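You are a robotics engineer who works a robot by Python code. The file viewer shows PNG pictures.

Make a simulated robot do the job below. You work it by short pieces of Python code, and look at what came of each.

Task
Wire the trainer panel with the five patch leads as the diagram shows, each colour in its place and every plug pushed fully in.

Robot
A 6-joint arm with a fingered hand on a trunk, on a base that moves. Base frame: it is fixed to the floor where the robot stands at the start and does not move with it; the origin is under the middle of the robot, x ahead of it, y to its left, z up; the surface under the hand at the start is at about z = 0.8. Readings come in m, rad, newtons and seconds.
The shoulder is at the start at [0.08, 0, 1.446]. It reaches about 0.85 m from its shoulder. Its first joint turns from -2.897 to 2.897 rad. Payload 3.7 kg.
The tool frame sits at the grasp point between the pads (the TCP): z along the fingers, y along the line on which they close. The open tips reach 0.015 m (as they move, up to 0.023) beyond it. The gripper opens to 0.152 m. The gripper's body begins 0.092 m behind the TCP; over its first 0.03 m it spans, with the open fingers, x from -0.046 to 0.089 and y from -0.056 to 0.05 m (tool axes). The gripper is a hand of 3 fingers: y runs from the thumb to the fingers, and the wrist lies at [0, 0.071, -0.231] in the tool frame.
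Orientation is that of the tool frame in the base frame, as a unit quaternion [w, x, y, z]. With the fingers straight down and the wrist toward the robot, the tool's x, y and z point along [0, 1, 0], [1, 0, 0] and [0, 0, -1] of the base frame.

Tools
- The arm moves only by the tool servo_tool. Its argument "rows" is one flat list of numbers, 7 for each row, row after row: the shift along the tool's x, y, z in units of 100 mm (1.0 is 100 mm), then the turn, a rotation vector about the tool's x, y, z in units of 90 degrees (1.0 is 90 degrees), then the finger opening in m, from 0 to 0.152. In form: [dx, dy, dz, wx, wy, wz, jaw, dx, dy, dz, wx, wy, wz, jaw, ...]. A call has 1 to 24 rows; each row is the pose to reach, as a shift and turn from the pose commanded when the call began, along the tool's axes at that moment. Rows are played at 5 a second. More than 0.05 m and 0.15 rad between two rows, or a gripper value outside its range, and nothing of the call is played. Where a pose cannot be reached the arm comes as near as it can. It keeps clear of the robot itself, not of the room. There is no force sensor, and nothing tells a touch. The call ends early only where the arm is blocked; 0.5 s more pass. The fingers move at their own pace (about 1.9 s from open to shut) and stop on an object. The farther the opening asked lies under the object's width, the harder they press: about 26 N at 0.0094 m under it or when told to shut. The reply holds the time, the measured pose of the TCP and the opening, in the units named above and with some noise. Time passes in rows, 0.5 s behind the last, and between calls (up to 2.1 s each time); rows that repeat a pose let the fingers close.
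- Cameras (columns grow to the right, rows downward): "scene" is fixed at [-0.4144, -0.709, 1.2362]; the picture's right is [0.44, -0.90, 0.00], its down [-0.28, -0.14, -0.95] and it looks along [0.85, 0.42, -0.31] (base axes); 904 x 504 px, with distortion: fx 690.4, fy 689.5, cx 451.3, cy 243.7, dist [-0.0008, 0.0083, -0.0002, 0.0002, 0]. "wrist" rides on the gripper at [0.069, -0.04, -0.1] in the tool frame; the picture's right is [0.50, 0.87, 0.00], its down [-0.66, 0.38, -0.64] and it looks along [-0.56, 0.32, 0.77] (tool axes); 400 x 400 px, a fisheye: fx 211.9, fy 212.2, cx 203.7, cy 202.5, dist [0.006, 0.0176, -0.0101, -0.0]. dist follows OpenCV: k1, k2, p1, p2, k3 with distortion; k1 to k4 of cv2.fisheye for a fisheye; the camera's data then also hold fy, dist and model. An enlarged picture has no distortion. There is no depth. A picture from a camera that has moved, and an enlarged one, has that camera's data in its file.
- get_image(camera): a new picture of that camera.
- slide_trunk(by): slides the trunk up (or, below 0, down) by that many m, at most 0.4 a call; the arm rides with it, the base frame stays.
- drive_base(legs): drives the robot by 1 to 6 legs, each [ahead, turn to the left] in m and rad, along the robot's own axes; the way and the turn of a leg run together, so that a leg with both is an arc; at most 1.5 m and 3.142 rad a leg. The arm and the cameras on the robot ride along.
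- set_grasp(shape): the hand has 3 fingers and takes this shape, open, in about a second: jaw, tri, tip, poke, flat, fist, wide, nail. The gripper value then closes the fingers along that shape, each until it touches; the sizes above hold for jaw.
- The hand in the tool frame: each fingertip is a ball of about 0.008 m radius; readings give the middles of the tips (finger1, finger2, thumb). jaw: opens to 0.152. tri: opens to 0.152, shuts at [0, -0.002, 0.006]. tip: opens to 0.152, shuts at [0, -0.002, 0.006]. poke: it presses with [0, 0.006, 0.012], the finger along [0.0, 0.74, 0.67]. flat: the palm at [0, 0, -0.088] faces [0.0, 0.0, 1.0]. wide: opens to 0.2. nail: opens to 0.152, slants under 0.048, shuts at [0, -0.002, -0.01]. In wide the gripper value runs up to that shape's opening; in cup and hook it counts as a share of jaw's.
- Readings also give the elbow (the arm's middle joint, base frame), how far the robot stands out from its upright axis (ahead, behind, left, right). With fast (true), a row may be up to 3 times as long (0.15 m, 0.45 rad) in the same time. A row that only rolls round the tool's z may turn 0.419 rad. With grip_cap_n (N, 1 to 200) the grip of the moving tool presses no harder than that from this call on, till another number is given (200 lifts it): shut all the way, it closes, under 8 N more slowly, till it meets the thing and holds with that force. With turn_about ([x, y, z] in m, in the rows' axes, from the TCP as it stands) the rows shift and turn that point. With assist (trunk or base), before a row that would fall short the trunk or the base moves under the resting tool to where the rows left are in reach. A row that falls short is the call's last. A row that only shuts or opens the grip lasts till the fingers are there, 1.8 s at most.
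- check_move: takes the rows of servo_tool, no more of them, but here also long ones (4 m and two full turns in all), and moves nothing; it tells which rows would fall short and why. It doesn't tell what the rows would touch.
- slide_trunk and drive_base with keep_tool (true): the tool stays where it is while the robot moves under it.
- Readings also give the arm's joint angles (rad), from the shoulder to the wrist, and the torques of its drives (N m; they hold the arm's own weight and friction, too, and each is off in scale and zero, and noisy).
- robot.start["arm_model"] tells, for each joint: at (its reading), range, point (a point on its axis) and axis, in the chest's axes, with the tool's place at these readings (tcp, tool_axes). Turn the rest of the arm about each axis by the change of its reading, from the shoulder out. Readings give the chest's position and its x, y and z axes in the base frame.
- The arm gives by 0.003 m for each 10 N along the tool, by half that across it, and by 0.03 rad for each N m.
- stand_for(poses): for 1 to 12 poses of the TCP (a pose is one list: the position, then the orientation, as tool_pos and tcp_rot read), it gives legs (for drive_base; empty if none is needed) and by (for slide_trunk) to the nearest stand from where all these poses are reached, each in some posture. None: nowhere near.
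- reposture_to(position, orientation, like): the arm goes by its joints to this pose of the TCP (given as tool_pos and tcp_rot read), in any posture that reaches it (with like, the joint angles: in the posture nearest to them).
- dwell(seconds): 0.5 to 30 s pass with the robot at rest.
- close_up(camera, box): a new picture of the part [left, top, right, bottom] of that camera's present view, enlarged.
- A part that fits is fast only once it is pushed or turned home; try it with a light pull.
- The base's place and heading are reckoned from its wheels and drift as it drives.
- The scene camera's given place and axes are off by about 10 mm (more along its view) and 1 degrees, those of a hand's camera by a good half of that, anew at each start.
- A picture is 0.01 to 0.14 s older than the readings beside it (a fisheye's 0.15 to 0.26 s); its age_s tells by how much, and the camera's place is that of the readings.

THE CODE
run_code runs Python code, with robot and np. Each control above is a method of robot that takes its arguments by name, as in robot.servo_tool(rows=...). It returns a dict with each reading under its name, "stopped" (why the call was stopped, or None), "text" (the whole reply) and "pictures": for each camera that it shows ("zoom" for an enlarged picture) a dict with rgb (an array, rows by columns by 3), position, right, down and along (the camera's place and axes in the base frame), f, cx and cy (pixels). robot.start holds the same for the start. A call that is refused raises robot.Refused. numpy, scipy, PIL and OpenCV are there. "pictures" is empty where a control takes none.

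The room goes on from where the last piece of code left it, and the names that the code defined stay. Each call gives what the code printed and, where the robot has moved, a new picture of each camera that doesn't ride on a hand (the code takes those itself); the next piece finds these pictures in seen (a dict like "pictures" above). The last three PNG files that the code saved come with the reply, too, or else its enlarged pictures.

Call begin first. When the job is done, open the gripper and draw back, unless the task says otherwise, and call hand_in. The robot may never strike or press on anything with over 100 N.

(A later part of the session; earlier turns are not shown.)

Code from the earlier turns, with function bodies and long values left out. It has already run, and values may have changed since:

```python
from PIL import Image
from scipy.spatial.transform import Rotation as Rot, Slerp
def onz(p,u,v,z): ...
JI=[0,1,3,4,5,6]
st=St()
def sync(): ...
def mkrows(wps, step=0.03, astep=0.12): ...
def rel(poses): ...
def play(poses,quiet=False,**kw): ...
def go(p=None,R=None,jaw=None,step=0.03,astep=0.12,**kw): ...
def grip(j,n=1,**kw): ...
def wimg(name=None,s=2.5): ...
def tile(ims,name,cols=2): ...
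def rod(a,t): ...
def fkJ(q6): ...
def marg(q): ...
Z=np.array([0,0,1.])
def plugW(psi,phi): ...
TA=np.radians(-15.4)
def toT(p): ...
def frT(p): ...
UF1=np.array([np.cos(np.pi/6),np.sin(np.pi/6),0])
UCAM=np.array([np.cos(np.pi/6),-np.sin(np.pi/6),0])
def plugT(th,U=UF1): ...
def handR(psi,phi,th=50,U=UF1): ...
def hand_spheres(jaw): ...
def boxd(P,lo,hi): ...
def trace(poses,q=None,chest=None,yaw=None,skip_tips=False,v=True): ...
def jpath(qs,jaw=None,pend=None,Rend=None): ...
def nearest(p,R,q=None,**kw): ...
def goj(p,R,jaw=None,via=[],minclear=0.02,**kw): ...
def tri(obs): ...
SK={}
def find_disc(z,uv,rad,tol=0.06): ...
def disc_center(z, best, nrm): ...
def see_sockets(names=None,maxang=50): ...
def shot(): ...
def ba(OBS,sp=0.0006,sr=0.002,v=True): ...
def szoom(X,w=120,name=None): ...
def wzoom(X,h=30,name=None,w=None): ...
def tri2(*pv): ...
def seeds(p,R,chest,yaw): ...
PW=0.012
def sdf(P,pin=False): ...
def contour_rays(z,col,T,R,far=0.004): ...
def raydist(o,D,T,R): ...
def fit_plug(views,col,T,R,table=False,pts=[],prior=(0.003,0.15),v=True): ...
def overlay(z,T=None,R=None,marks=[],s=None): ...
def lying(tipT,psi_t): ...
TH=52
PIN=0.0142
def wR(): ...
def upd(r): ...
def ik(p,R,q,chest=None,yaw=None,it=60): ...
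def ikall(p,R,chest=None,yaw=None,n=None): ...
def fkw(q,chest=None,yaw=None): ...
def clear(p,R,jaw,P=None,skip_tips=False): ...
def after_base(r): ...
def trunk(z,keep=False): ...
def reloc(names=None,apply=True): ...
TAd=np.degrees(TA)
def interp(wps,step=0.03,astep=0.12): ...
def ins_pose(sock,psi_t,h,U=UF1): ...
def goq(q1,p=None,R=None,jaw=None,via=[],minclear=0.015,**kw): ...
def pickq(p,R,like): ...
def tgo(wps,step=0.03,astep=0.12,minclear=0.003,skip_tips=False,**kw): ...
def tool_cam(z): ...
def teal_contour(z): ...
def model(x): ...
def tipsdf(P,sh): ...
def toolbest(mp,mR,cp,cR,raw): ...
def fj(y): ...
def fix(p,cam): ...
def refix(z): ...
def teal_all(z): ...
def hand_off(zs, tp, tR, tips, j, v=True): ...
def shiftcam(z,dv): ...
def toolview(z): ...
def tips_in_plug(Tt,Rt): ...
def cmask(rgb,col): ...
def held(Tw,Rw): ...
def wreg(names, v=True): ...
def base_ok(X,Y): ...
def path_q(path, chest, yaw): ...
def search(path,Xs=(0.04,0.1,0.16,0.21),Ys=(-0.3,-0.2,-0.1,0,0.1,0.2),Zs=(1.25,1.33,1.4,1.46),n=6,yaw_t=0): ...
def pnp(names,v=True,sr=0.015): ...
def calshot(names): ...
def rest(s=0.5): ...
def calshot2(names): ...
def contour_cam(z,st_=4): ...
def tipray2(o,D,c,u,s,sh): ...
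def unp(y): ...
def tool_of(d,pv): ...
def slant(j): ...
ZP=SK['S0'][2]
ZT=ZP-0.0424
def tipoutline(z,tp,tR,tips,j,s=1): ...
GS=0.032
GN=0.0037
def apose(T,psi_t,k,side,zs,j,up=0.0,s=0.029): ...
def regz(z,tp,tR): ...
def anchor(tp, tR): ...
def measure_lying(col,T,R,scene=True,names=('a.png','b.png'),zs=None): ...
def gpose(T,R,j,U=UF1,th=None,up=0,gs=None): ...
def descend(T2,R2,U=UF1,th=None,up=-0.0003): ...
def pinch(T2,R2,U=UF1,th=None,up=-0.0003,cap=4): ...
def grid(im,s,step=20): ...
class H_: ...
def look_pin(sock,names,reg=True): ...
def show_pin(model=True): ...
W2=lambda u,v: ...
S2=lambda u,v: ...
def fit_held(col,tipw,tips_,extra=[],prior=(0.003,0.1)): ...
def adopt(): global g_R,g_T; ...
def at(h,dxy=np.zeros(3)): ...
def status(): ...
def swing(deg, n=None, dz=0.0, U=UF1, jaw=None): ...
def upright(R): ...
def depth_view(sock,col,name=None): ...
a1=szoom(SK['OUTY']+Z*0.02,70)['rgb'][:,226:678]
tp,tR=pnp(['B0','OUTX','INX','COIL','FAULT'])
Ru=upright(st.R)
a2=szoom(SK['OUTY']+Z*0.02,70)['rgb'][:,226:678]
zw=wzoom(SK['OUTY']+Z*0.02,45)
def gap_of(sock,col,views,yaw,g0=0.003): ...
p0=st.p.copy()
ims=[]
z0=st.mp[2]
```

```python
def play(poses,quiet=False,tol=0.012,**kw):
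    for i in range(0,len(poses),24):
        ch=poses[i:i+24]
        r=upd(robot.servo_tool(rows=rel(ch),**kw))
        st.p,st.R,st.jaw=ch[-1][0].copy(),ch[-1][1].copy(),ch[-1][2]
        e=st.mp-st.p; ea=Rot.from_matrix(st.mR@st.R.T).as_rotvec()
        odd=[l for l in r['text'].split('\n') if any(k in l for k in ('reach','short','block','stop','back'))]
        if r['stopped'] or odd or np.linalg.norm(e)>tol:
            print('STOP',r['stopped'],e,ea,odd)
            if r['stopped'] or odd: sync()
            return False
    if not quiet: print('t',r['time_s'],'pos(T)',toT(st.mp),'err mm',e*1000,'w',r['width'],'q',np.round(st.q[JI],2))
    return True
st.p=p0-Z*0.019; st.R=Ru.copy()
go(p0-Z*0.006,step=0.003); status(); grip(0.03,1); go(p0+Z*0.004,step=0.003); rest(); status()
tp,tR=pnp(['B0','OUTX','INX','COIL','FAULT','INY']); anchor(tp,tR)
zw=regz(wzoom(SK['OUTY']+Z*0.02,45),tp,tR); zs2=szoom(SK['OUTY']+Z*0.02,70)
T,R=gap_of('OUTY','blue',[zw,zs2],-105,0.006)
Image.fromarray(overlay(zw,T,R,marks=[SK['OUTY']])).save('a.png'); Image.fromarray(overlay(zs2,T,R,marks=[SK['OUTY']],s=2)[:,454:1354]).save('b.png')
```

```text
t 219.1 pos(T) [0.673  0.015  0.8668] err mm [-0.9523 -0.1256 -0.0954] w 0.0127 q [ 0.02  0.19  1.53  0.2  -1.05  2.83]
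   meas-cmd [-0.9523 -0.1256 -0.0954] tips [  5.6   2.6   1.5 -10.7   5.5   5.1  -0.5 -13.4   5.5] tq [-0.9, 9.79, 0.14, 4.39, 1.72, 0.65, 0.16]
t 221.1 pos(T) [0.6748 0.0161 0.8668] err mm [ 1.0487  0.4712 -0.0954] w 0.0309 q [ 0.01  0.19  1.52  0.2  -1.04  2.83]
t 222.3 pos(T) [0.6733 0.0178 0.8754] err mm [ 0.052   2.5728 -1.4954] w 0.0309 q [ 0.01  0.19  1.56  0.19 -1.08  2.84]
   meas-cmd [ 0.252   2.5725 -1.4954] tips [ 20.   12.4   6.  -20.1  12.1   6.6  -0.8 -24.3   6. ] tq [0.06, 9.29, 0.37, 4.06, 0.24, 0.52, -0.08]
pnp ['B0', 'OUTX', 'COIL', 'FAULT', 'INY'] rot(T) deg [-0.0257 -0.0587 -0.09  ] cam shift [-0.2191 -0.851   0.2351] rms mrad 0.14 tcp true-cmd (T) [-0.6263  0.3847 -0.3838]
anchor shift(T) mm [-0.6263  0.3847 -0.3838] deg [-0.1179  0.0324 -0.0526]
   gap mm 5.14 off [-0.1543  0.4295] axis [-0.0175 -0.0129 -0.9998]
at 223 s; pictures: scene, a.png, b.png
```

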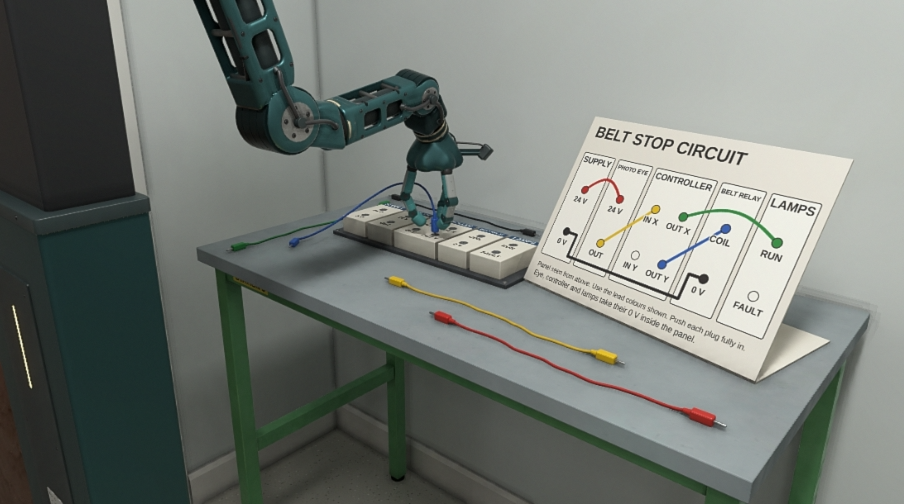

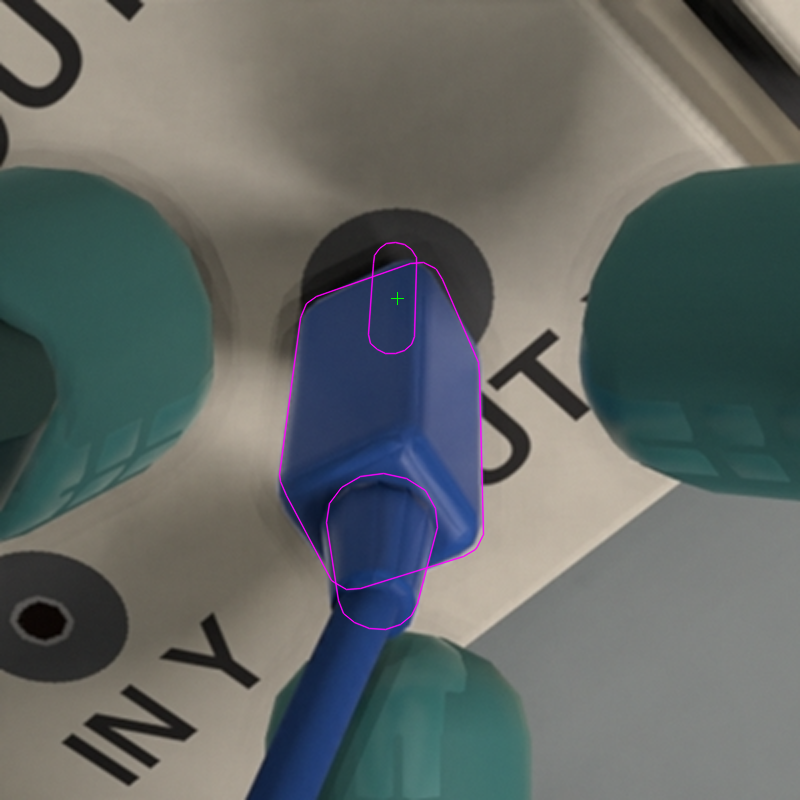

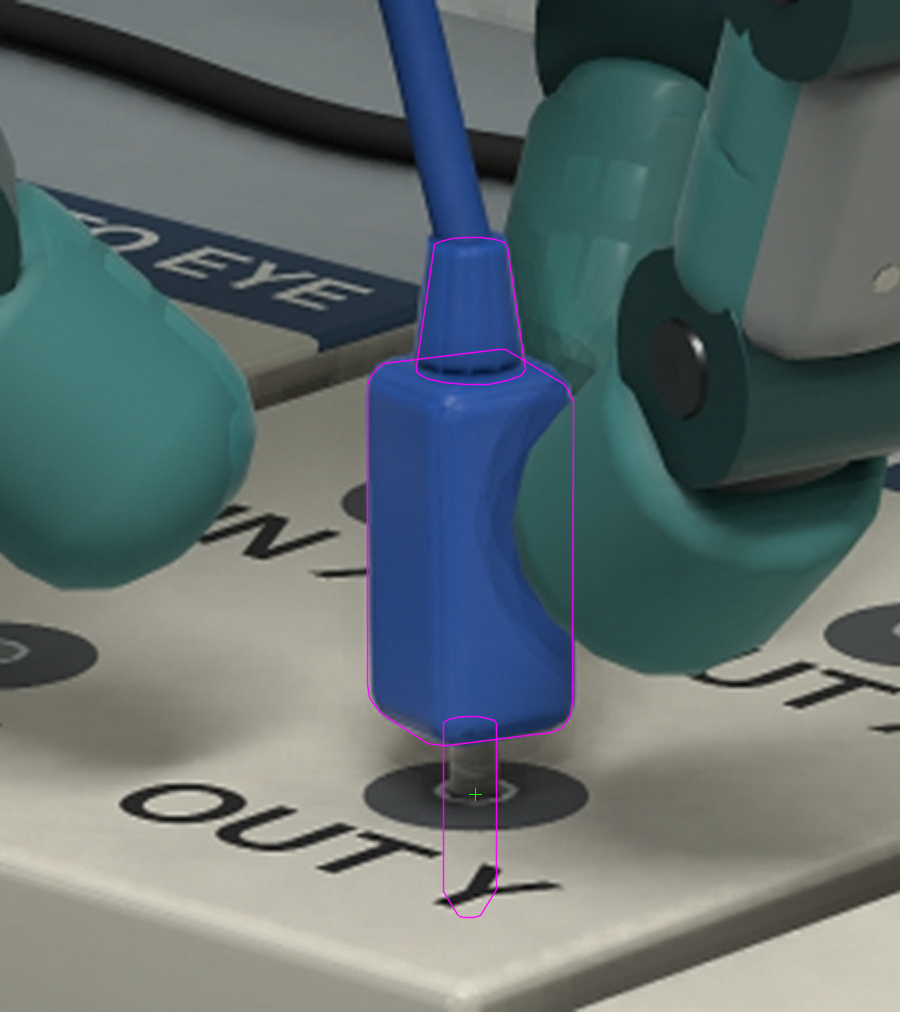

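```python
go(SK['OUTY']+Z*0.0465,Ru,0.02,step=0.004); grip(0.0,2); status(); p0=st.p.copy(); ims=[szoom(SK['OUTY']+Z*0.022,70)['rgb'][:,276:628]]; z0=st.mp[2]
for dz in (0.006,0.012,0.016,0.020,0.024):
    go(p0-Z*dz,step=0.0015,quiet=True,tol=0.05); status(); print(dz,st.mp[2]-ZP); ims.append(szoom(SK['OUTY']+Z*0.022,70)['rgb'][:,276:628])
    if st.mp[2]<z0-0.012: break
tile(ims,'a.png',cols=3)
```

```text
t 223.9 pos(T) [0.6739 0.0169 0.8869] err mm [ 0.4502  1.4722 -1.4954] w 0.0201 q [ 0.01  0.19  1.6   0.19 -1.12  2.84]
t 225.2 pos(T) [0.6747 0.0168 0.8876] err mm [ 1.1498  1.1711 -0.7954] w 0.0 q [ 0.01  0.19  1.6   0.19 -1.13  2.85]
   meas-cmd [ 1.1498  1.1711 -0.7954] tips [ 6.4  3.9  6.  -9.   4.7  7.1  0.1 -8.4  5.9] tq [0.66, 9.33, 0.26, 4.4, 0.21, 0.54, -0.1]
   meas-cmd [1.0493 0.8712 3.5046] tips [  5.5   3.    4.8 -10.    5.1   7.1   1.1  -7.1   5.5] tq [0.37, 7.07, 0.49, 2.41, -0.29, 0.7, -0.37]
0.006 0.04400461409996437
   meas-cmd [-0.3499  1.3735  7.2046] tips [ 5.5  3.   4.8 -9.3  5.3  6.9  1.1 -7.1  5.5] tq [-0.33, 6.53, 0.04, 2.24, -0.02, 0.58, -0.1]
0.012 0.0417046140999644
   meas-cmd [-0.2501  1.2733 11.0046] tips [ 5.5  3.   4.8 -9.3  5.3  6.9  1.1 -7.1  5.5] tq [-0.04, 4.42, 0.53, -0.78, -0.31, 0.46, -0.14]
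0.016 0.04150461409996431
   meas-cmd [-0.0501  1.273  14.9046] tips [ 5.5  3.   4.8 -9.3  5.3  6.9  1.1 -7.1  5.5] tq [-0.69, 2.69, 0.06, -1.13, -0.39, 0.46, -0.29]
0.02 0.04140461409996432
   meas-cmd [-0.8505  0.9743 18.6046] tips [  5.5   3.    4.8 -10.3   5.2   6.    1.1  -7.1   5.5] tq [-0.08, 0.43, 0.06, -2.76, -0.58, 0.39, -0.32]
0.024 0.041104614099964354
at 230 s; pictures: scene, a.png
```

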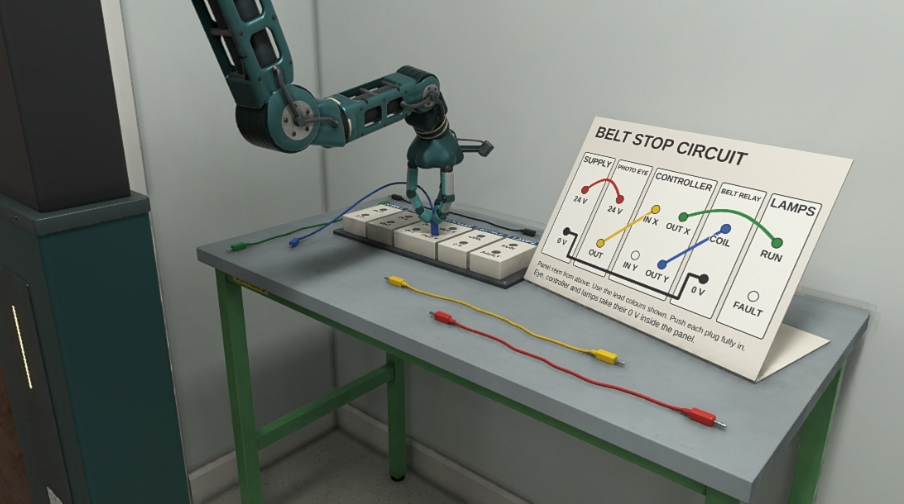

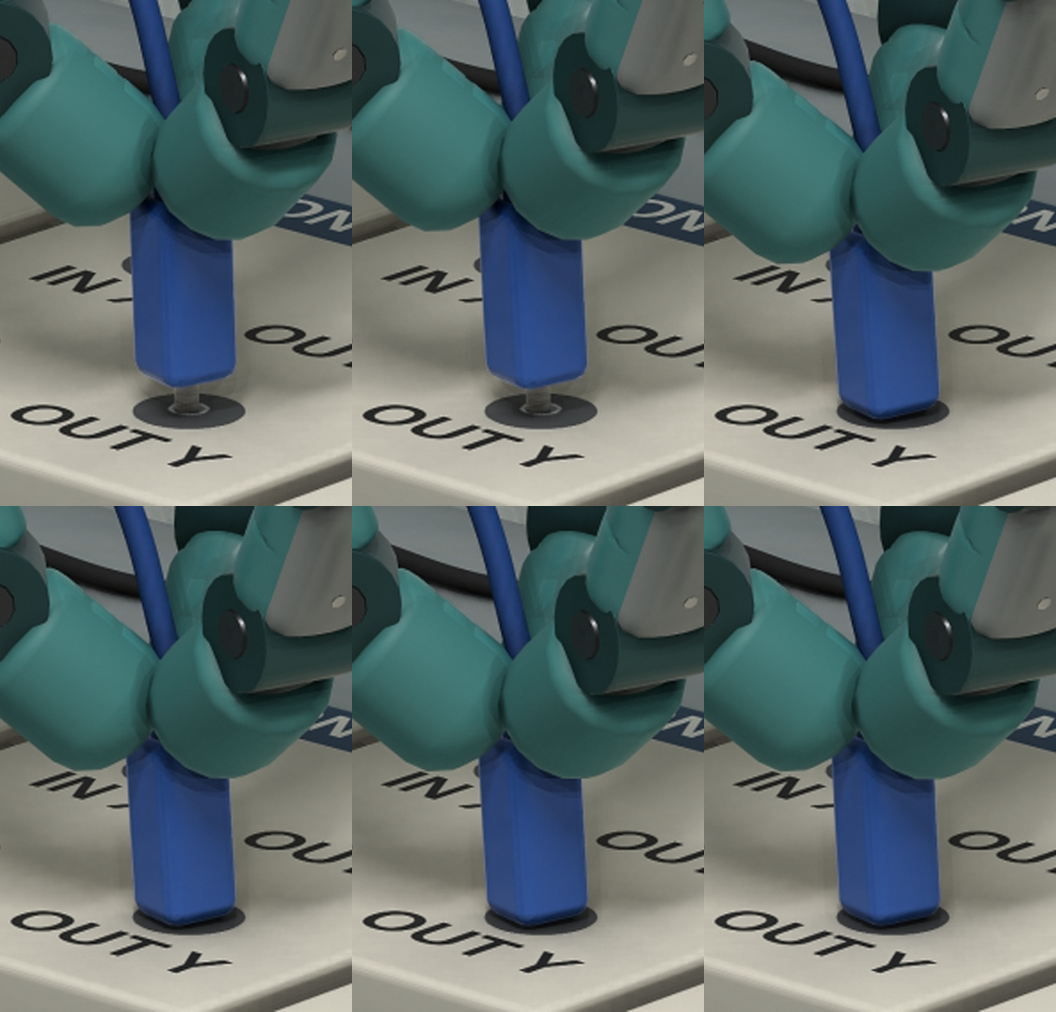

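```python
go(p0-Z*0.005,step=0.004,tol=0.05); grip(0.03,1); go(p0+Z*0.003,step=0.003); rest()
tp,tR=pnp(['B0','OUTX','INX','COIL','FAULT','INY']); anchor(tp,tR)
zw=regz(wzoom(SK['OUTY']+Z*0.015,40),tp,tR); zs2=szoom(SK['OUTY']+Z*0.018,70)
T,R=gap_of('OUTY','blue',[zw,zs2],-105,0.0005)
Image.fromarray(overlay(zs2,T,R,marks=[SK['OUTY']],s=2)[:,454:1354]).save('b.png'); Image.fromarray(overlay(zw,T,R)).save('a.png')
szoom(frT([0.56,0.2,0.83]),200,'c.png');
```

```text
t 231.5 pos(T) [0.674  0.015  0.8826] err mm [ 0.0474 -0.3272 -0.7954] w 0.0009 q [ 0.02  0.2   1.58  0.19 -1.11  2.84]
t 232.6 pos(T) [0.6743 0.0152 0.8831] err mm [ 0.3475 -0.2276 -0.2954] w 0.0312 q [ 0.01  0.19  1.58  0.19 -1.11  2.84]
t 233.6 pos(T) [0.674  0.0158 0.8908] err mm [ 0.2485  0.3725 -0.5954] w 0.0302 q [ 0.02  0.2   1.61  0.19 -1.14  2.85]
pnp ['B0', 'OUTX', 'INX', 'COIL', 'FAULT'] rot(T) deg [-0.0704 -0.154  -0.0593] cam shift [-0.3741 -0.4392  0.1917] rms mrad 0.25 tcp true-cmd (T) [ 0.259  -0.5758 -0.0404]
anchor shift(T) mm [ 0.259  -0.5758 -0.0404] deg [-0.2323 -0.057  -0.0176]
   gap mm 0.69 off [0.1078 0.3329] axis [ 0.0135 -0.003  -0.9999]
at 234 s; pictures: scene, b.png, a.png, c.png
```

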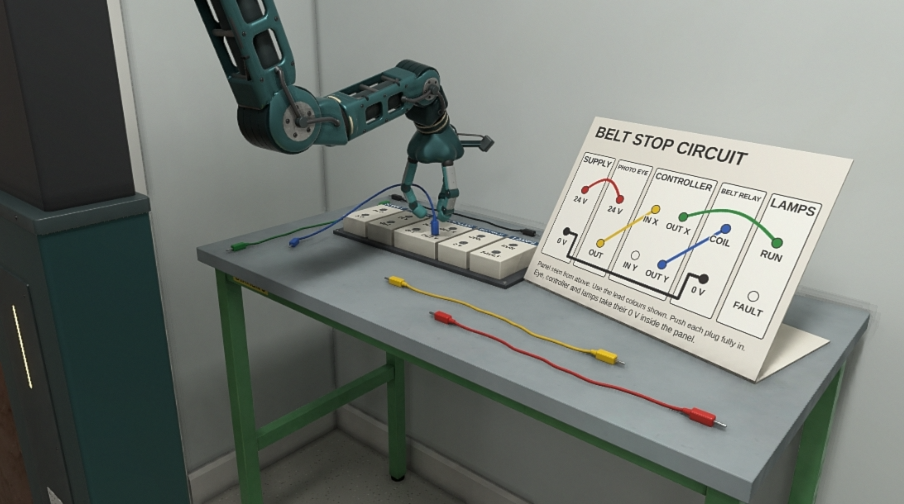

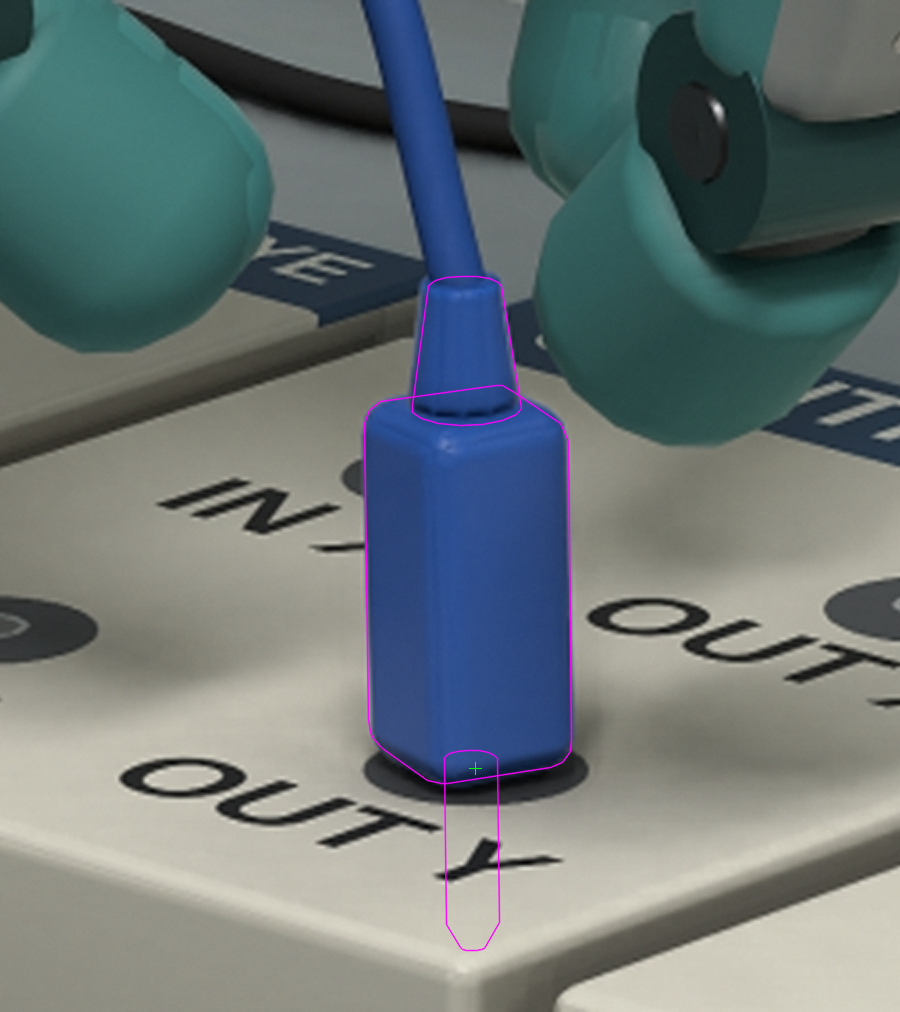

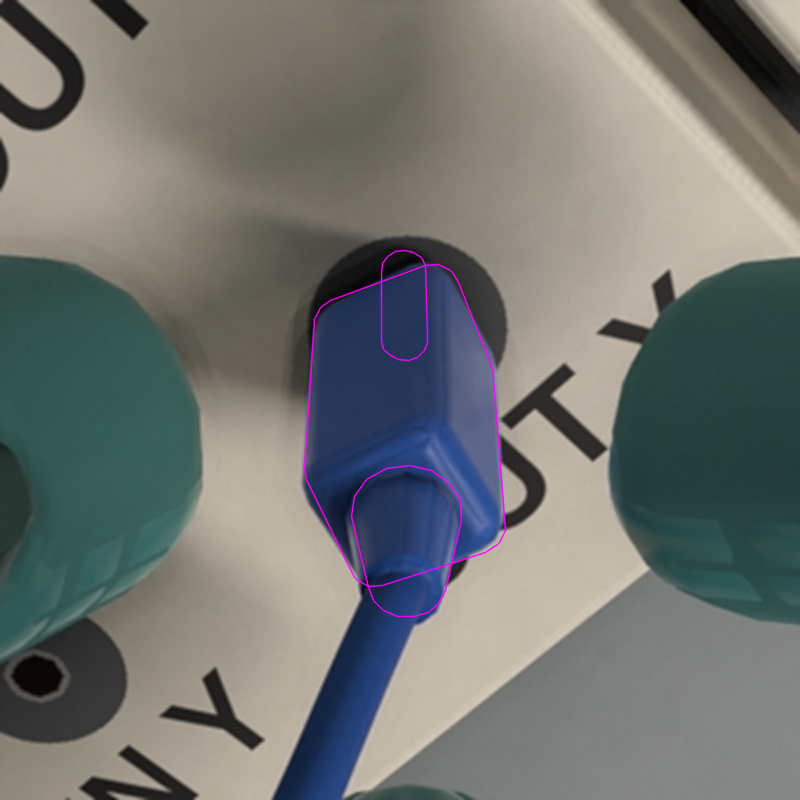

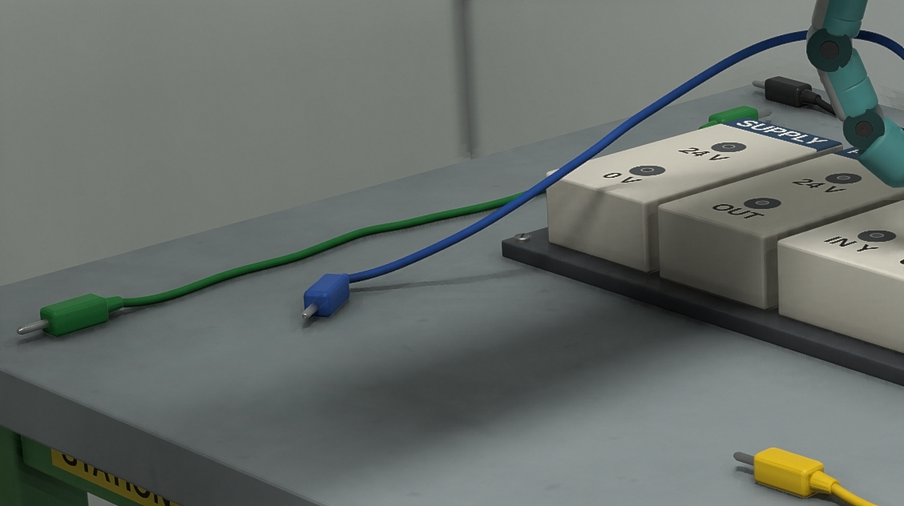

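```python
DONE={'OUTY':'blue'}
go(st.p+Z*0.03,jaw=0.05,step=0.01); go(st.p+Z*0.09+frT([-0.0,-0.02,0]),step=0.02)
zs3=szoom(frT([0.52,0.24,0.81]),70)
X=onz(zs3,452,253,ZT+0.008); Image.fromarray(zs3['rgb']).save('b.png')
p=frT([0.53,0.15,1.02]); R=handR(-20+TAd,0,35,UCAM); q1=pickq(p,R,st.q[JI]); print(q1)
goq(q1,p,R,jaw=0.1); rest(); w=fix(wimg('c.png'),'wrist')
```

```text
t 235.3 pos(T) [0.6729 0.0148 0.9218] err mm [-1.1492  0.3985  0.445 ] w 0.05 q [ 0.01  0.21  1.71  0.18 -1.24  2.87]
t 236.7 pos(T) [ 0.6737 -0.0049  1.0095] err mm [-0.3687  0.4876 -1.855 ] w 0.05 q [ 0.07  0.31  1.92  0.21 -1.56  2.88]
None
Traceback (most recent call last):
  File "code59", line 7, in <module>
    goq(q1,p,R,jaw=0.1); rest(); w=fix(wimg('c.png'),'wrist')
    ~~~^^^^^^^^^^^^^^^^
  File "code18", line 3, in goq
    ps=jpath(list(via)+[q1],jaw,p,R); me,mm,dj,w,q=trace(ps)
  File "code8", line 41, in jpath
    qq=q+(q1-q)*t; p,R,P=fkw(qq)
          ~~^~
TypeError: unsupported operand type(s) for -: 'NoneType' and 'float'
at 237 s; pictures: scene, b.png
```

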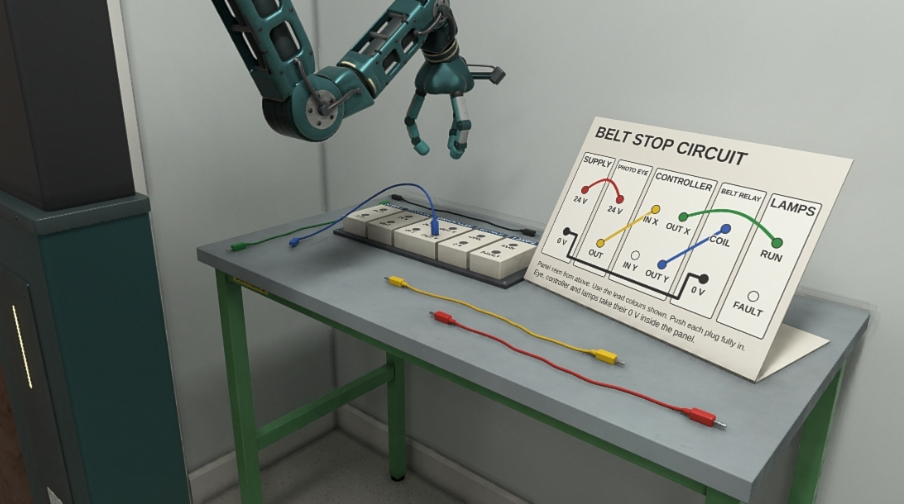

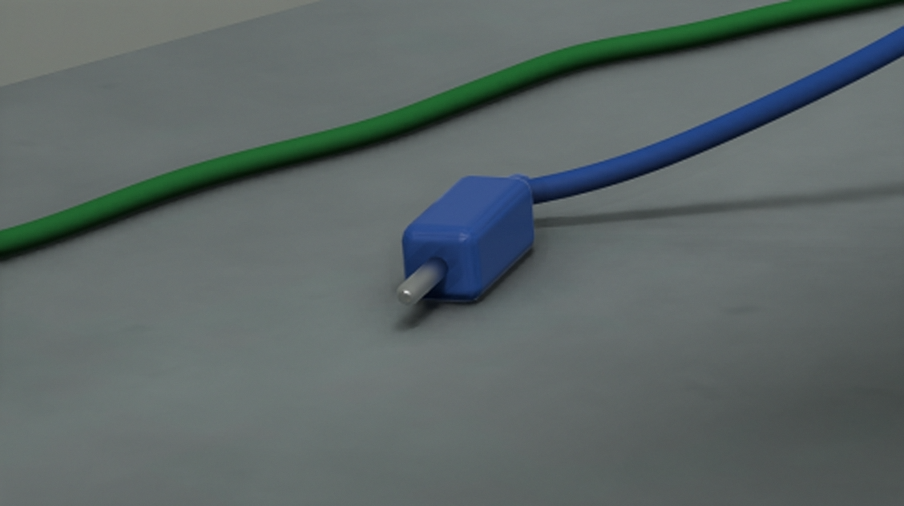

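```python
X=onz(zs3,406,296,ZT+0.006); T1,R1=lying(toT(X),-147); T1,R1=fit_plug([zs3],'blue',T1,R1,table=True,pts=[(zs3,406,296)]); Image.fromarray(overlay(zs3,T1,R1)).save('b.png')
def psi_of(R): return np.degrees(np.arctan2(*toT(R[:,0])[1::-1]))
def relay_path(T,psi,vias,k,side,zs=None):
    zs=ZT if zs is None else zs
    w=[apose(T,psi,k,side,zs,0.04,0.06),apose(T,psi,k,side,zs,0.04),apose(T,psi,k,side,zs,0.0,0.03)]
    for x,y,ps,up in vias: w.append(apose(frT([x,y,0]),ps,k,side,ZT,0.0,up))
    return w
def relay_opts(T,psi,vias,zs=None,chs=None):
    for ch in (chs or [st.chest]):
      for k in range(3):
        for side in (1,-1):
            path=interp(relay_path(T,psi,vias,k,side,zs),0.06,0.25); r=[(round(float(m),2),np.round(Q[0],2),np.round(Q[-1],2)) for m,dq,Q in path_q(path,ch,st.yaw) if m>0.03 and dq<0.8]
            if r: print(np.round(toT(ch),2),k,side,min(clear(*p,skip_tips=True) for p in path),*r)
vias=[(0.47,0.1,-140,0.04),(0.47,-0.08,-125,0.04),(0.55,-0.28,-95,0.03),(0.55,-0.28,-95,0.0)]
relay_opts(T1,psi_of(R1),vias,chs=[np.r_[st.chest[:2],z] for z in (1.42,1.47)]+[frT([0.1,0,z]) for z in (1.42,1.47)])
```

```text
fit n [75] rms mm 0.22 tip(T) [0.5131 0.2428 0.8055] psi_t -145.9 a [-0.9471 -0.3209  0.    ]
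at 237 s; pictures: b.png
```

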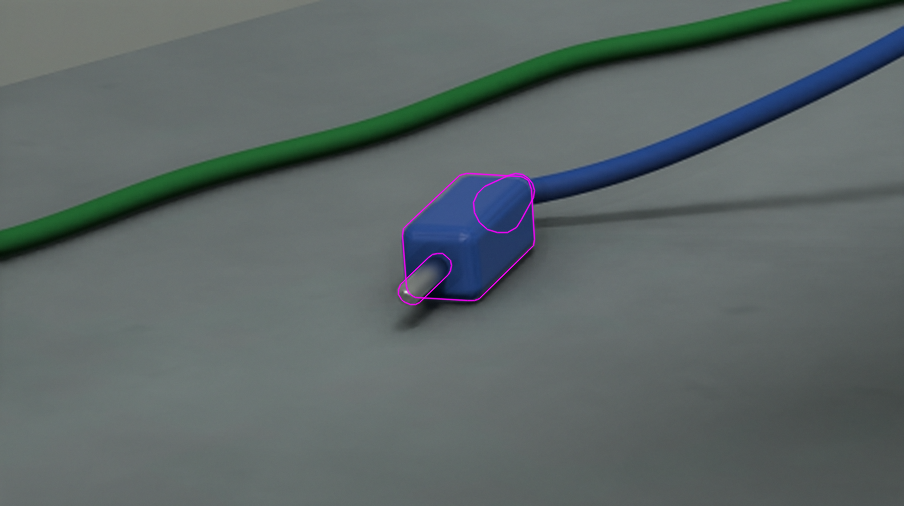

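```python
def zdown(az): # tool -y (thumb) points to azimuth az in the table frame
    t=np.radians(az)+TA; y_=-np.array([np.cos(t),np.sin(t),0]); return np.stack([np.cross(y_,-Z),y_,-Z],1)
for P in ([0.54,0.26],[0.48,0.1],[0.48,-0.08],[0.55,-0.25],[0.72,0.2],[0.72,-0.12]):
  for cz in (1.42,1.475):
    row=[]
    for az in range(-180,180,15):
        S=ikall(frT(P+[0.816 if P[0]<0.6 else 0.885]),zdown(az),np.r_[st.chest[:2],cz]); S=[q for q in S if q[2]>0.3]
        row.append('%4.1f'%max(marg(q) for q in S) if S else '  - ')
    print(P,cz,' '.join(row))
print(' '*17,' '.join('%4d'%a for a in range(-180,180,15)))
```

```text
[0.54, 0.26] 1.42  0.1  0.1  0.1  0.1  0.1  0.1  0.1  0.2  0.3  0.4  0.6  0.7  0.8  0.5  0.2   -   0.4  0.7  0.8  0.6  0.5  0.4  0.2  0.2
[0.54, 0.26] 1.475   -    -    -    -    -    -    -   0.3  0.6  0.6  0.8  0.9  1.0  0.7  0.2  0.0  0.5  0.9  1.0  0.8  0.7  0.6  0.5   - 
[0.48, 0.1] 1.42   -    -    -    -    -    -   0.0  0.2  0.3  0.5  0.7  0.7  0.5  0.1  0.1  0.5  0.7  0.7  0.5  0.3  0.2  0.0   -    - 
[0.48, 0.1] 1.475  0.0   -    -   0.0  0.1  0.1  0.2  0.4  0.5  0.7  0.9  0.9  0.6  0.1  0.2  0.6  0.9  0.8  0.7  0.5  0.3  0.2  0.1  0.1
[0.48, -0.08] 1.42   -    -    -   0.0  0.1  0.3  0.5  0.6  0.7  0.6  0.2  0.0  0.4  0.7  0.7  0.5  0.4  0.2  0.1   -    -    -    -    - 
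[0.48, -0.08] 1.475   -   0.0  0.1  0.2  0.3  0.5  0.6  0.8  0.9  0.7  0.3  0.0  0.6  0.9  0.9  0.7  0.5  0.4  0.2  0.1  0.1  0.0   -    - 
[0.55, -0.25] 1.42  0.1  0.2  0.3  0.4  0.5  0.6  0.8  0.7  0.4  0.0  0.1  0.5  0.8  0.8  0.6  0.5  0.3  0.2  0.2  0.1  0.1  0.1  0.1  0.1
[0.55, -0.25] 1.475   -    -   0.3  0.6  0.7  0.8  1.0  0.9  0.5  0.0  0.2  0.6  1.0  0.9  0.8  0.7  0.6   -    -    -    -    -    -    - 
[0.72, 0.2] 1.42   -    -    -    -    -    -    -    -   0.6  0.7  0.8  0.7  0.4  0.0  0.0  0.4  0.7  0.8  0.7  0.6   -    -    -    - 
[0.72, 0.2] 1.475   -    -    -    -    -    -    -    -    -    -   0.6  0.7  0.5  0.1  0.1  0.5  0.7  0.6   -    -    -    -    -    - 
[0.72, -0.12] 1.42   -    -    -    -   0.4  0.4  0.5  0.7  0.8  0.6  0.2   -   0.2  0.5  0.8  0.7  0.5  0.4  0.4   -    -    -    -    - 
[0.72, -0.12] 1.475   -    -    -    -    -    -   0.5  0.7  0.9  0.7  0.3   -   0.3  0.7  0.9  0.7  0.5   -    -    -    -    -    -    - 
                  -180 -165 -150 -135 -120 -105  -90  -75  -60  -45  -30  -15    0   15   30   45   60   75   90  105  120  135  150  165
at 237 s; pictures: none, as the robot has not moved
```

```python
chs=[np.r_[st.chest[:2],z] for z in (1.40,1.42,1.44)]
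viasA=[(0.53,0.1,-146,0.05),(0.53,-0.1,-146,0.05),(0.56,-0.27,-130,0.04),(0.575,-0.29,-98,0.02),(0.575,-0.29,-98,0.0)]
viasB=[(0.52,0.22,-110,0.04),(0.53,0.05,-100,0.05),(0.54,-0.12,-98,0.05),(0.575,-0.29,-98,0.02),(0.575,-0.29,-98,0.0)]
print('A'); relay_opts(T1,psi_of(R1),viasA,chs=chs); print('B'); relay_opts(T1,psi_of(R1),viasB,chs=chs)
```

```text
A
B
at 237 s; pictures: none, as the robot has not moved
```

```python
for vias in (viasA,viasB):
  for k in range(3):
    for side in (1,-1):
        w=relay_path(T1,psi_of(R1),vias,k,side); az=np.degrees(np.arctan2(*toT(-w[0][1][:,1])[1::-1]))
        if abs(az-(64 if vias is viasA else -116))<10:
            print(k,side,az)
            for p,R,j in w: print('  ',np.round(toT(p),2),[np.round(q,2) for q in seeds(p,R,st.chest,st.yaw) if q[4]<0])
chs=[frT([x,0.0035,z]) for x in (0.08,0.12) for z in (1.34,1.38,1.42)]
print('A'); relay_opts(T1,psi_of(R1),viasA,chs=chs); print('B'); relay_opts(T1,psi_of(R1),viasB,chs=chs)
```

```text
0 1 64.1202428135022
   [0.53 0.26 0.88] [array([-0.63,  0.08,  1.7 ,  0.33, -1.16,  2.63])]
   [0.53 0.26 0.82] [array([-0.63,  0.09,  1.46,  0.37, -0.94,  2.54])]
   [0.53 0.26 0.85] [array([-0.63,  0.08,  1.58,  0.35, -1.05,  2.58])]
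   [0.55 0.12 0.87] [array([-0.18, -0.04,  1.81,  0.56, -1.34,  2.2 ])]
   [ 0.55 -0.08  0.87] [array([ 0.49,  0.05,  1.7 ,  0.71, -1.73,  1.66])]
   [ 0.58 -0.25  0.86] [array([ 0.79,  0.5 ,  1.  ,  0.59, -1.88,  1.04])]
   [ 0.58 -0.26  0.84] [array([ 0.75,  0.76,  0.41,  0.29, -1.81,  0.42])]
   [ 0.58 -0.26  0.82] []
0 -1 -115.8797571864978
   [0.54 0.26 0.88] [array([-0.76,  0.5 ,  1.08, -0.28, -2.22, -0.45])]
   [0.54 0.26 0.82] [array([-0.76,  0.58,  0.7 , -0.24, -1.93, -0.36])]
   [0.54 0.26 0.85] [array([-0.76,  0.52,  0.92, -0.26, -2.09, -0.41])]
   [0.53 0.25 0.86] [array([-0.83,  0.37,  1.21, -0.59, -1.99, -1.04])]
   [0.54 0.08 0.87] [array([-0.47,  0.02,  1.73, -0.71, -1.79, -1.59])]
   [ 0.55 -0.09  0.87] [array([ 0.11, -0.05,  1.81, -0.61, -1.42, -2.07])]
   [ 0.58 -0.26  0.84] [array([ 0.57,  0.23,  1.35, -0.45, -1.03, -2.4 ])]
   [ 0.58 -0.26  0.82] [array([ 0.57,  0.24,  1.26, -0.47, -0.96, -2.35])]
A
B
at 237 s; pictures: none, as the robot has not moved
```

```python
viasA=[(0.54,0.1,-146,0.05),(0.55,-0.1,-146,0.04),(0.56,-0.26,-130,0.03),(0.573,-0.285,-100,0.015),(0.573,-0.285,-100,0.0)]
chs=[frT([x,0.0035,z]) for x in (0.18,0.2) for z in (1.40,1.42,1.44)]
relay_opts(T1,psi_of(R1),viasA,chs=chs)
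Tq,Rq=lying([0.573,-0.285],-100)
for U_,psis in ((UF1,(-135,-150,-165,-180,165)),):
  for psi in psis:
    g=gpose(Tq,Rq,0.03); path=interp([gpose(Tq,Rq,0.03,up=0.02,gs=GS+0.035),g,(g[0]+Z*0.08,g[1],0),ins_pose('COIL',psi,0.06),ins_pose('COIL',psi,-0.009),(SK['COIL']+Z*0.04,handR(psi+TAd,52,52),0.02)],0.06,0.2)
    print(psi,min(clear(*p,skip_tips=True) for p in path)); search(path,Xs=(0.16,0.2),Ys=(-0.1,0,0.1),n=3)
```

```text
[0.18 0.   1.42] 0 1 (0.033, 'table', 2) (0.05, array([-0.67,  0.04,  1.76,  0.31, -1.17,  2.67]), array([ 0.77,  0.67,  0.53,  0.3 , -1.83,  0.44]))
[0.2  0.   1.44] 0 1 (0.033, 'table', 2) (0.08, array([-0.71, -0.01,  1.74,  0.29, -1.09,  2.69]), array([ 0.8 ,  0.65,  0.49,  0.27, -1.78,  0.39]))
-135 (-0.0012, 'panel', 15)
none
-150 (-0.0012, 'panel', 15)
none
-165 (-0.0012, 'panel', 15)
none
-180 (-0.0012, 'panel', 15)
none
165 (-0.0012, 'panel', 15)
none
at 237 s; pictures: none, as the robot has not moved
```

```python
def swing_pose(sock,psi,deg,U=UF1,th=None,j=0.025):
    th=TH if th is None else th; R=handR(psi+TAd,90-deg,th,U); G=SK[sock]+Z*(GS-0.008)+plugW(psi+TAd,90)[:,2]*GN
    return G-R@(-0.5*0.0145*U+0.006*Z),R,j
for psi in (-120,-127,-135,-145):
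    g=gpose(Tq,Rq,0.03,th=48); pth=interp([(g[0]+Z*0.08,g[1],0),ins_pose('COIL',psi,0.06),ins_pose('COIL',psi,-0.008),swing_pose('COIL',psi,20)],0.06,0.2)
    print(psi,min(clear(*p,skip_tips=True) for p in pth),clear(*g,skip_tips=True)); search([g]+pth,Xs=(0.16,0.2),Ys=(0,0.1),n=3)
```

```text
-120 (0.004, 'diagram', 19) (0.0136, 'panel', 17)
0.49 0.16 0.1 1.4 0.35 [ 0.58  0.22  1.2  -0.16 -0.72  2.03] [ 0.54  0.42  1.18  0.7  -1.02  2.51]
0.48 0.2 0.1 1.4 0.33 [ 0.65  0.12  1.35 -0.09 -0.75  1.93] [ 0.59  0.31  1.37  0.71 -1.1   2.51]
0.41 0.16 0 1.46 0.43 [ 0.32  0.16  1.05 -0.51 -0.59  2.55] [ 0.32  0.31  1.13  0.66 -0.75  2.6 ]
-127 (0.0164, 'panel', 2) (0.0136, 'panel', 17)
0.47 0.2 0.1 1.46 0.45 [ 0.65  0.2   0.99 -0.13 -0.47  1.98] [ 0.57  0.29  1.17  0.73 -0.84  2.47]
0.35 0.2 0.1 1.4 0.33 [ 0.65  0.12  1.35 -0.09 -0.75  1.93] [ 0.57  0.26  1.43  0.62 -1.03  2.66]
0.34 0.16 0.1 1.4 0.35 [ 0.58  0.22  1.2  -0.16 -0.72  2.03] [ 0.52  0.37  1.26  0.61 -0.96  2.67]
-135 (0.0164, 'panel', 2) (0.0136, 'panel', 17)
0.33 0.2 0.1 1.46 0.45 [ 0.65  0.2   0.99 -0.13 -0.47  1.98] [ 0.54  0.24  1.24  0.61 -0.76  2.67]
0.32 0.16 0.1 1.46 0.52 [ 0.58  0.33  0.79 -0.26 -0.41  2.15] [ 0.49  0.36  1.05  0.61 -0.68  2.68]
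0.16 0.2 0.1 1.4 0.33 [ 0.65  0.12  1.35 -0.09 -0.75  1.93] [ 0.54  0.22  1.5   0.5  -0.96  2.84]
-145 (0.0164, 'panel', 2) (0.0136, 'panel', 17)
none
at 237 s; pictures: none, as the robot has not moved
```

```python
after_base(robot.drive_base(legs=[[0.036,0]])); trunk(1.44)
k,side=0,1; ps1=psi_of(R1)
p,R,j=apose(T1,ps1,k,side,ZT,0.045,0.20); q1=pickq(p,R,[-0.7,0,1.9,0.3,-1.3,2.7]); print(q1)
if goq(q1,p,R,jaw=0.045) and tgo([apose(T1,ps1,k,side,ZT,0.045,0.02)]):
    T2,R2=measure_lying('blue',T1,R1); wimg('c.png',2)
```

```text
base(T) [0.2019 0.0054 0.    ] yaw_t -0.0 chest z 1.422 tcp(T) [ 0.7143 -0.0057  1.0097] stopped None
base(T) [0.2018 0.0055 0.    ] yaw_t -0.0 chest z 1.4393 tcp(T) [ 0.7125 -0.0041  1.0287] stopped None
[-0.7236  0.1217  2.1465  0.251  -1.6085  2.841 ]
trace: err 0.0000 marg 0.12 dq 0.08 clear (0.1448, 'diagram', 3) qend [-0.72  0.12  2.15  0.25 -1.61  2.84]
t 241.8 pos(T) [0.5328 0.2615 1.0136] err mm [-2.2675 -0.291  -1.8954] w 0.0444 q [-0.72  0.11  2.16  0.25 -1.6   2.84]
trace: err 0.0000 marg 0.19 dq 0.10 clear (0.022, 'table', 0) qend [-0.72  0.    1.58  0.31 -0.95  2.64]
t 243.7 pos(T) [0.535  0.2626 0.8324] err mm [ 0.2333  0.2051 -3.0954] w 0.0444 q [-0.72  0.    1.57  0.31 -0.94  2.64]
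fit n [102] rms mm 0.31 tip(T) [0.5129 0.2428 0.8055] psi_t -146.2 a [-0.949  -0.3154  0.    ]
hand off right/up mm [ 0.9258 -1.6798] n 113 rms 0.38
hand true-minus-read (T) mm [ 0.8749 -0.3657 -1.8256] left over [-0.6069  0.4173  0.    ]
fit n [155] rms mm 0.19 tip(T) [0.5125 0.2429 0.8073] psi_t -146.6 a [-0.9513 -0.3083  0.    ]
axis z in command terms 0.8084
at 244 s; pictures: scene, b.png, a.png, c.png
```

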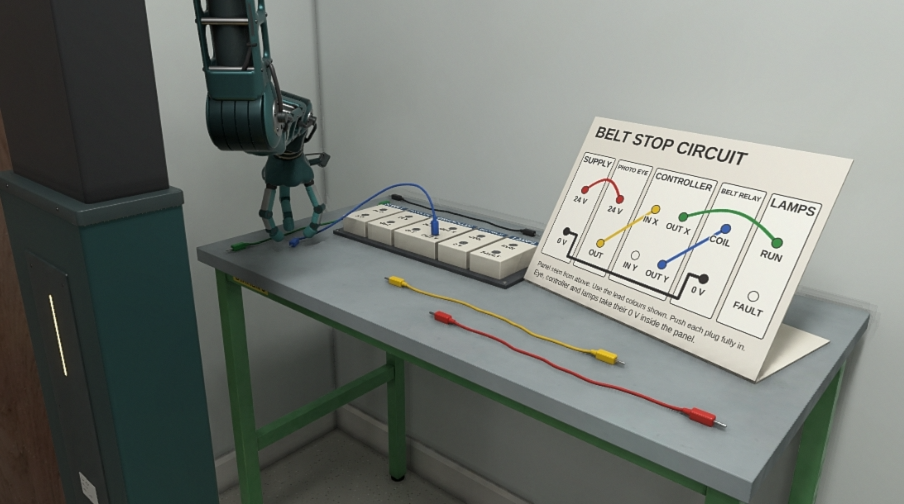

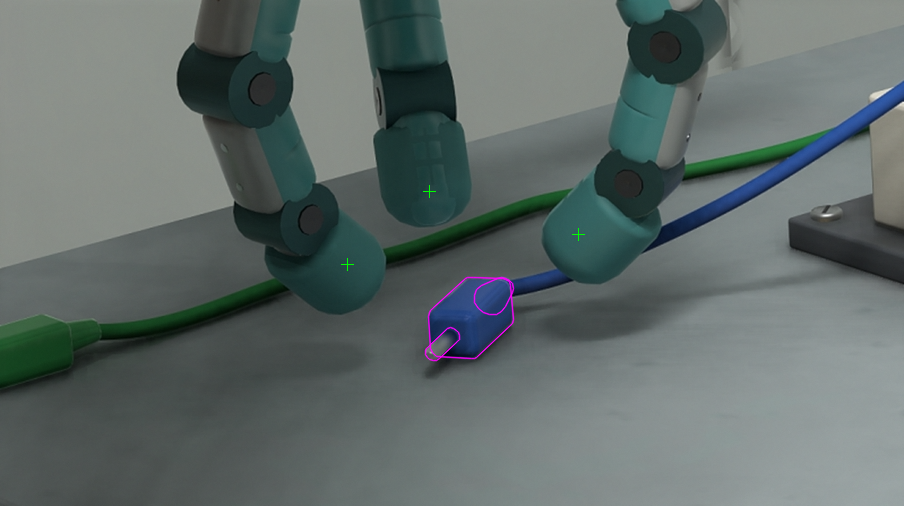

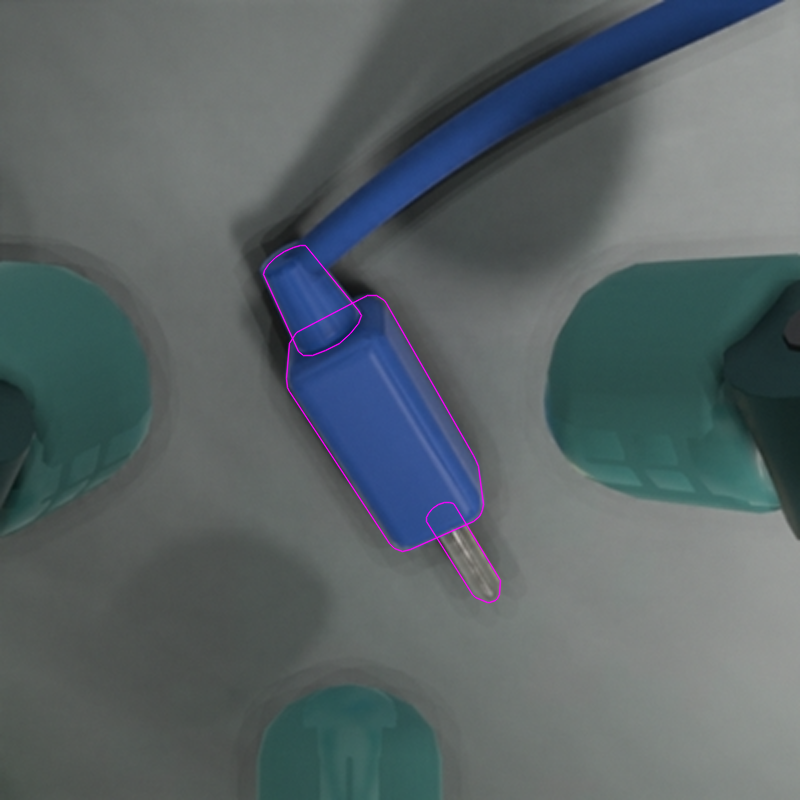

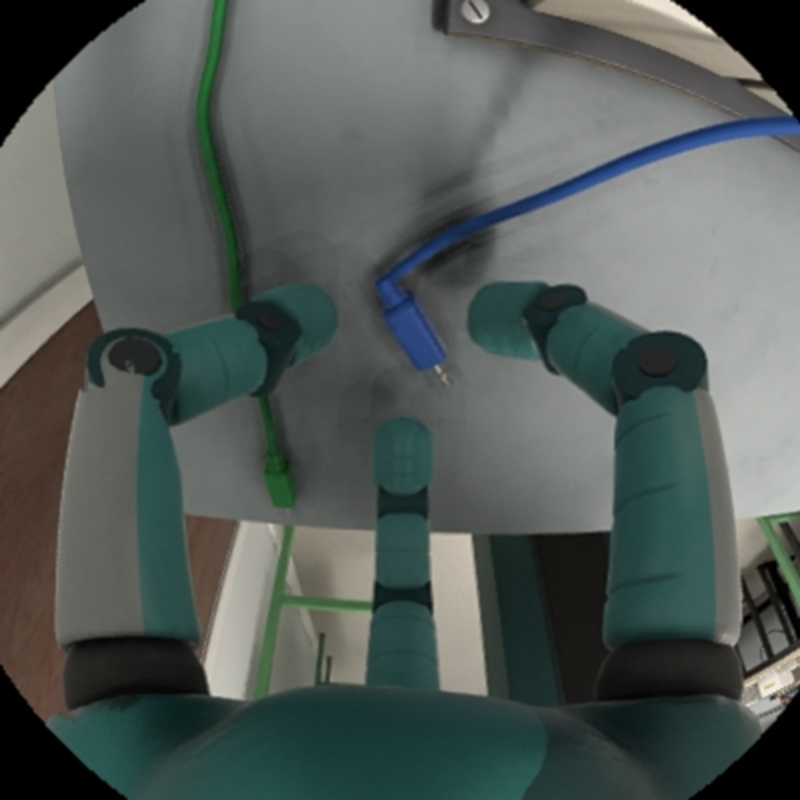

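```python
def a_pick(T2,R2,k,side,cap=6,j=0.04):
    zs=T2[2]-PW/2; ps=psi_of(R2)
    go(*apose(T2,ps,k,side,zs,j,0.0003),step=0.007,quiet=True); grip(0.0,3,grip_cap_n=cap,quiet=True); print('w',st.r['width'],st.tips.ravel()*1000)
    go(st.p+Z*0.03,step=0.008,quiet=True); print('w',st.r['width'],st.tips.ravel()*1000); return zs-ZT
dzc=a_pick(T2,R2,k,side)
tgo([apose(frT([x,y,0]),ps,k,side,ZT+dzc,0.0,up) for x,y,ps,up in viasA[:2]],step=0.02,astep=0.08); print(st.tips.ravel()*1000)
szoom(frT([0.6,0.0,0.88]),330,'b.png');
```

```text
w 0.0153 [ 15.    9.2   6.4 -11.3   6.    4.8   0.1 -13.8   6.1]
w 0.0148 [ 15.    9.2   6.4 -11.3   6.    4.8   0.1 -13.8   6.1]
trace: err 0.0000 marg 0.32 dq 0.07 clear (0.0377, 'table', 0) qend [ 0.51  0.    1.67  0.7  -1.68  1.59]
t 252.9 pos(T) [ 0.57   -0.0814  0.8577] err mm [-1.9836 -0.3704 -0.7375] w 0.0145 q [ 0.52 -0.    1.67  0.7  -1.68  1.59]
[ 15.    9.2   6.4 -11.3   6.    4.8   0.1 -13.8   6.1]
at 253 s; pictures: scene, b.png
```

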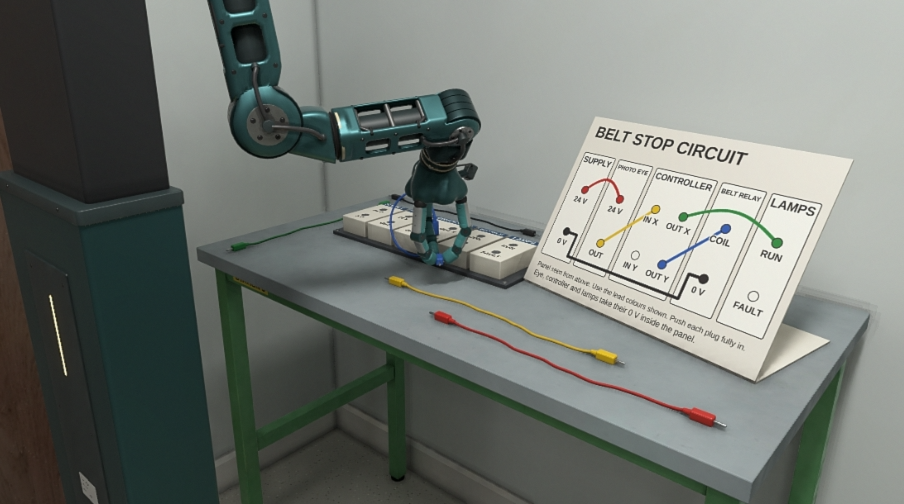

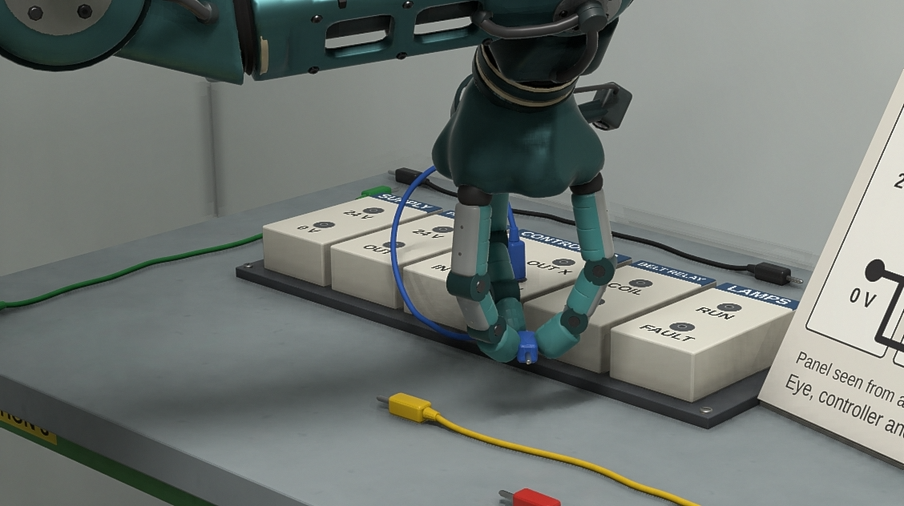

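```python
tgo([apose(frT([x,y,0]),ps,k,side,ZT+dzc,0.0,up) for x,y,ps,up in viasA[2:4]],step=0.015,astep=0.08); print(st.tips.ravel()*1000)
a1=szoom(frT([0.6,-0.1,0.87]),300)
tgo([apose(frT([0.573,-0.285,0]),-100,k,side,ZT+dzc,0.0,0.0008)],step=0.005,minclear=-0.001)
grip(0.03,1); go(st.p+Z*0.05,step=0.01); rest()
a2=szoom(frT([0.6,-0.1,0.87]),300); tile([a1['rgb'],a2['rgb']],'b.png',cols=1); wimg('c.png',2);
```

```text
trace: err 0.0000 marg 0.06 dq 0.08 clear (0.0199, 'table', 0) qend [ 0.8   0.57  0.72  0.29 -1.92  0.44]
t 256.9 pos(T) [ 0.5742 -0.2567  0.8321] err mm [-0.117  -0.9092 -1.3375] w 0.0145 q [ 0.8   0.57  0.72  0.29 -1.92  0.44]
[ 15.    9.2   6.4 -11.3   6.    4.8   0.1 -13.8   6.1]
trace: err 0.0000 marg 0.11 dq 0.06 clear (0.0057, 'table', 0) qend [ 0.79  0.61  0.57  0.28 -1.83  0.41]
t 258.0 pos(T) [ 0.5744 -0.2568  0.8203] err mm [-0.0174 -1.1093  1.0625] w 0.0145 q [ 0.8   0.61  0.58  0.28 -1.83  0.41]
t 259.2 pos(T) [ 0.574  -0.2567  0.8199] err mm [-0.317  -0.9089  0.6625] w 0.0295 q [ 0.8   0.61  0.58  0.28 -1.83  0.41]
STOP None [ 0.0006 -0.0015 -0.0181] [-0.002  -0.0001 -0.0038] ['out of reach, approached as far as the arm can: row 5 (row 5: joint 5 at its end (1 is at the shoulder); short by 0.01 m and 0.0 rad)']
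at 261 s; pictures: scene, b.png, c.png
```

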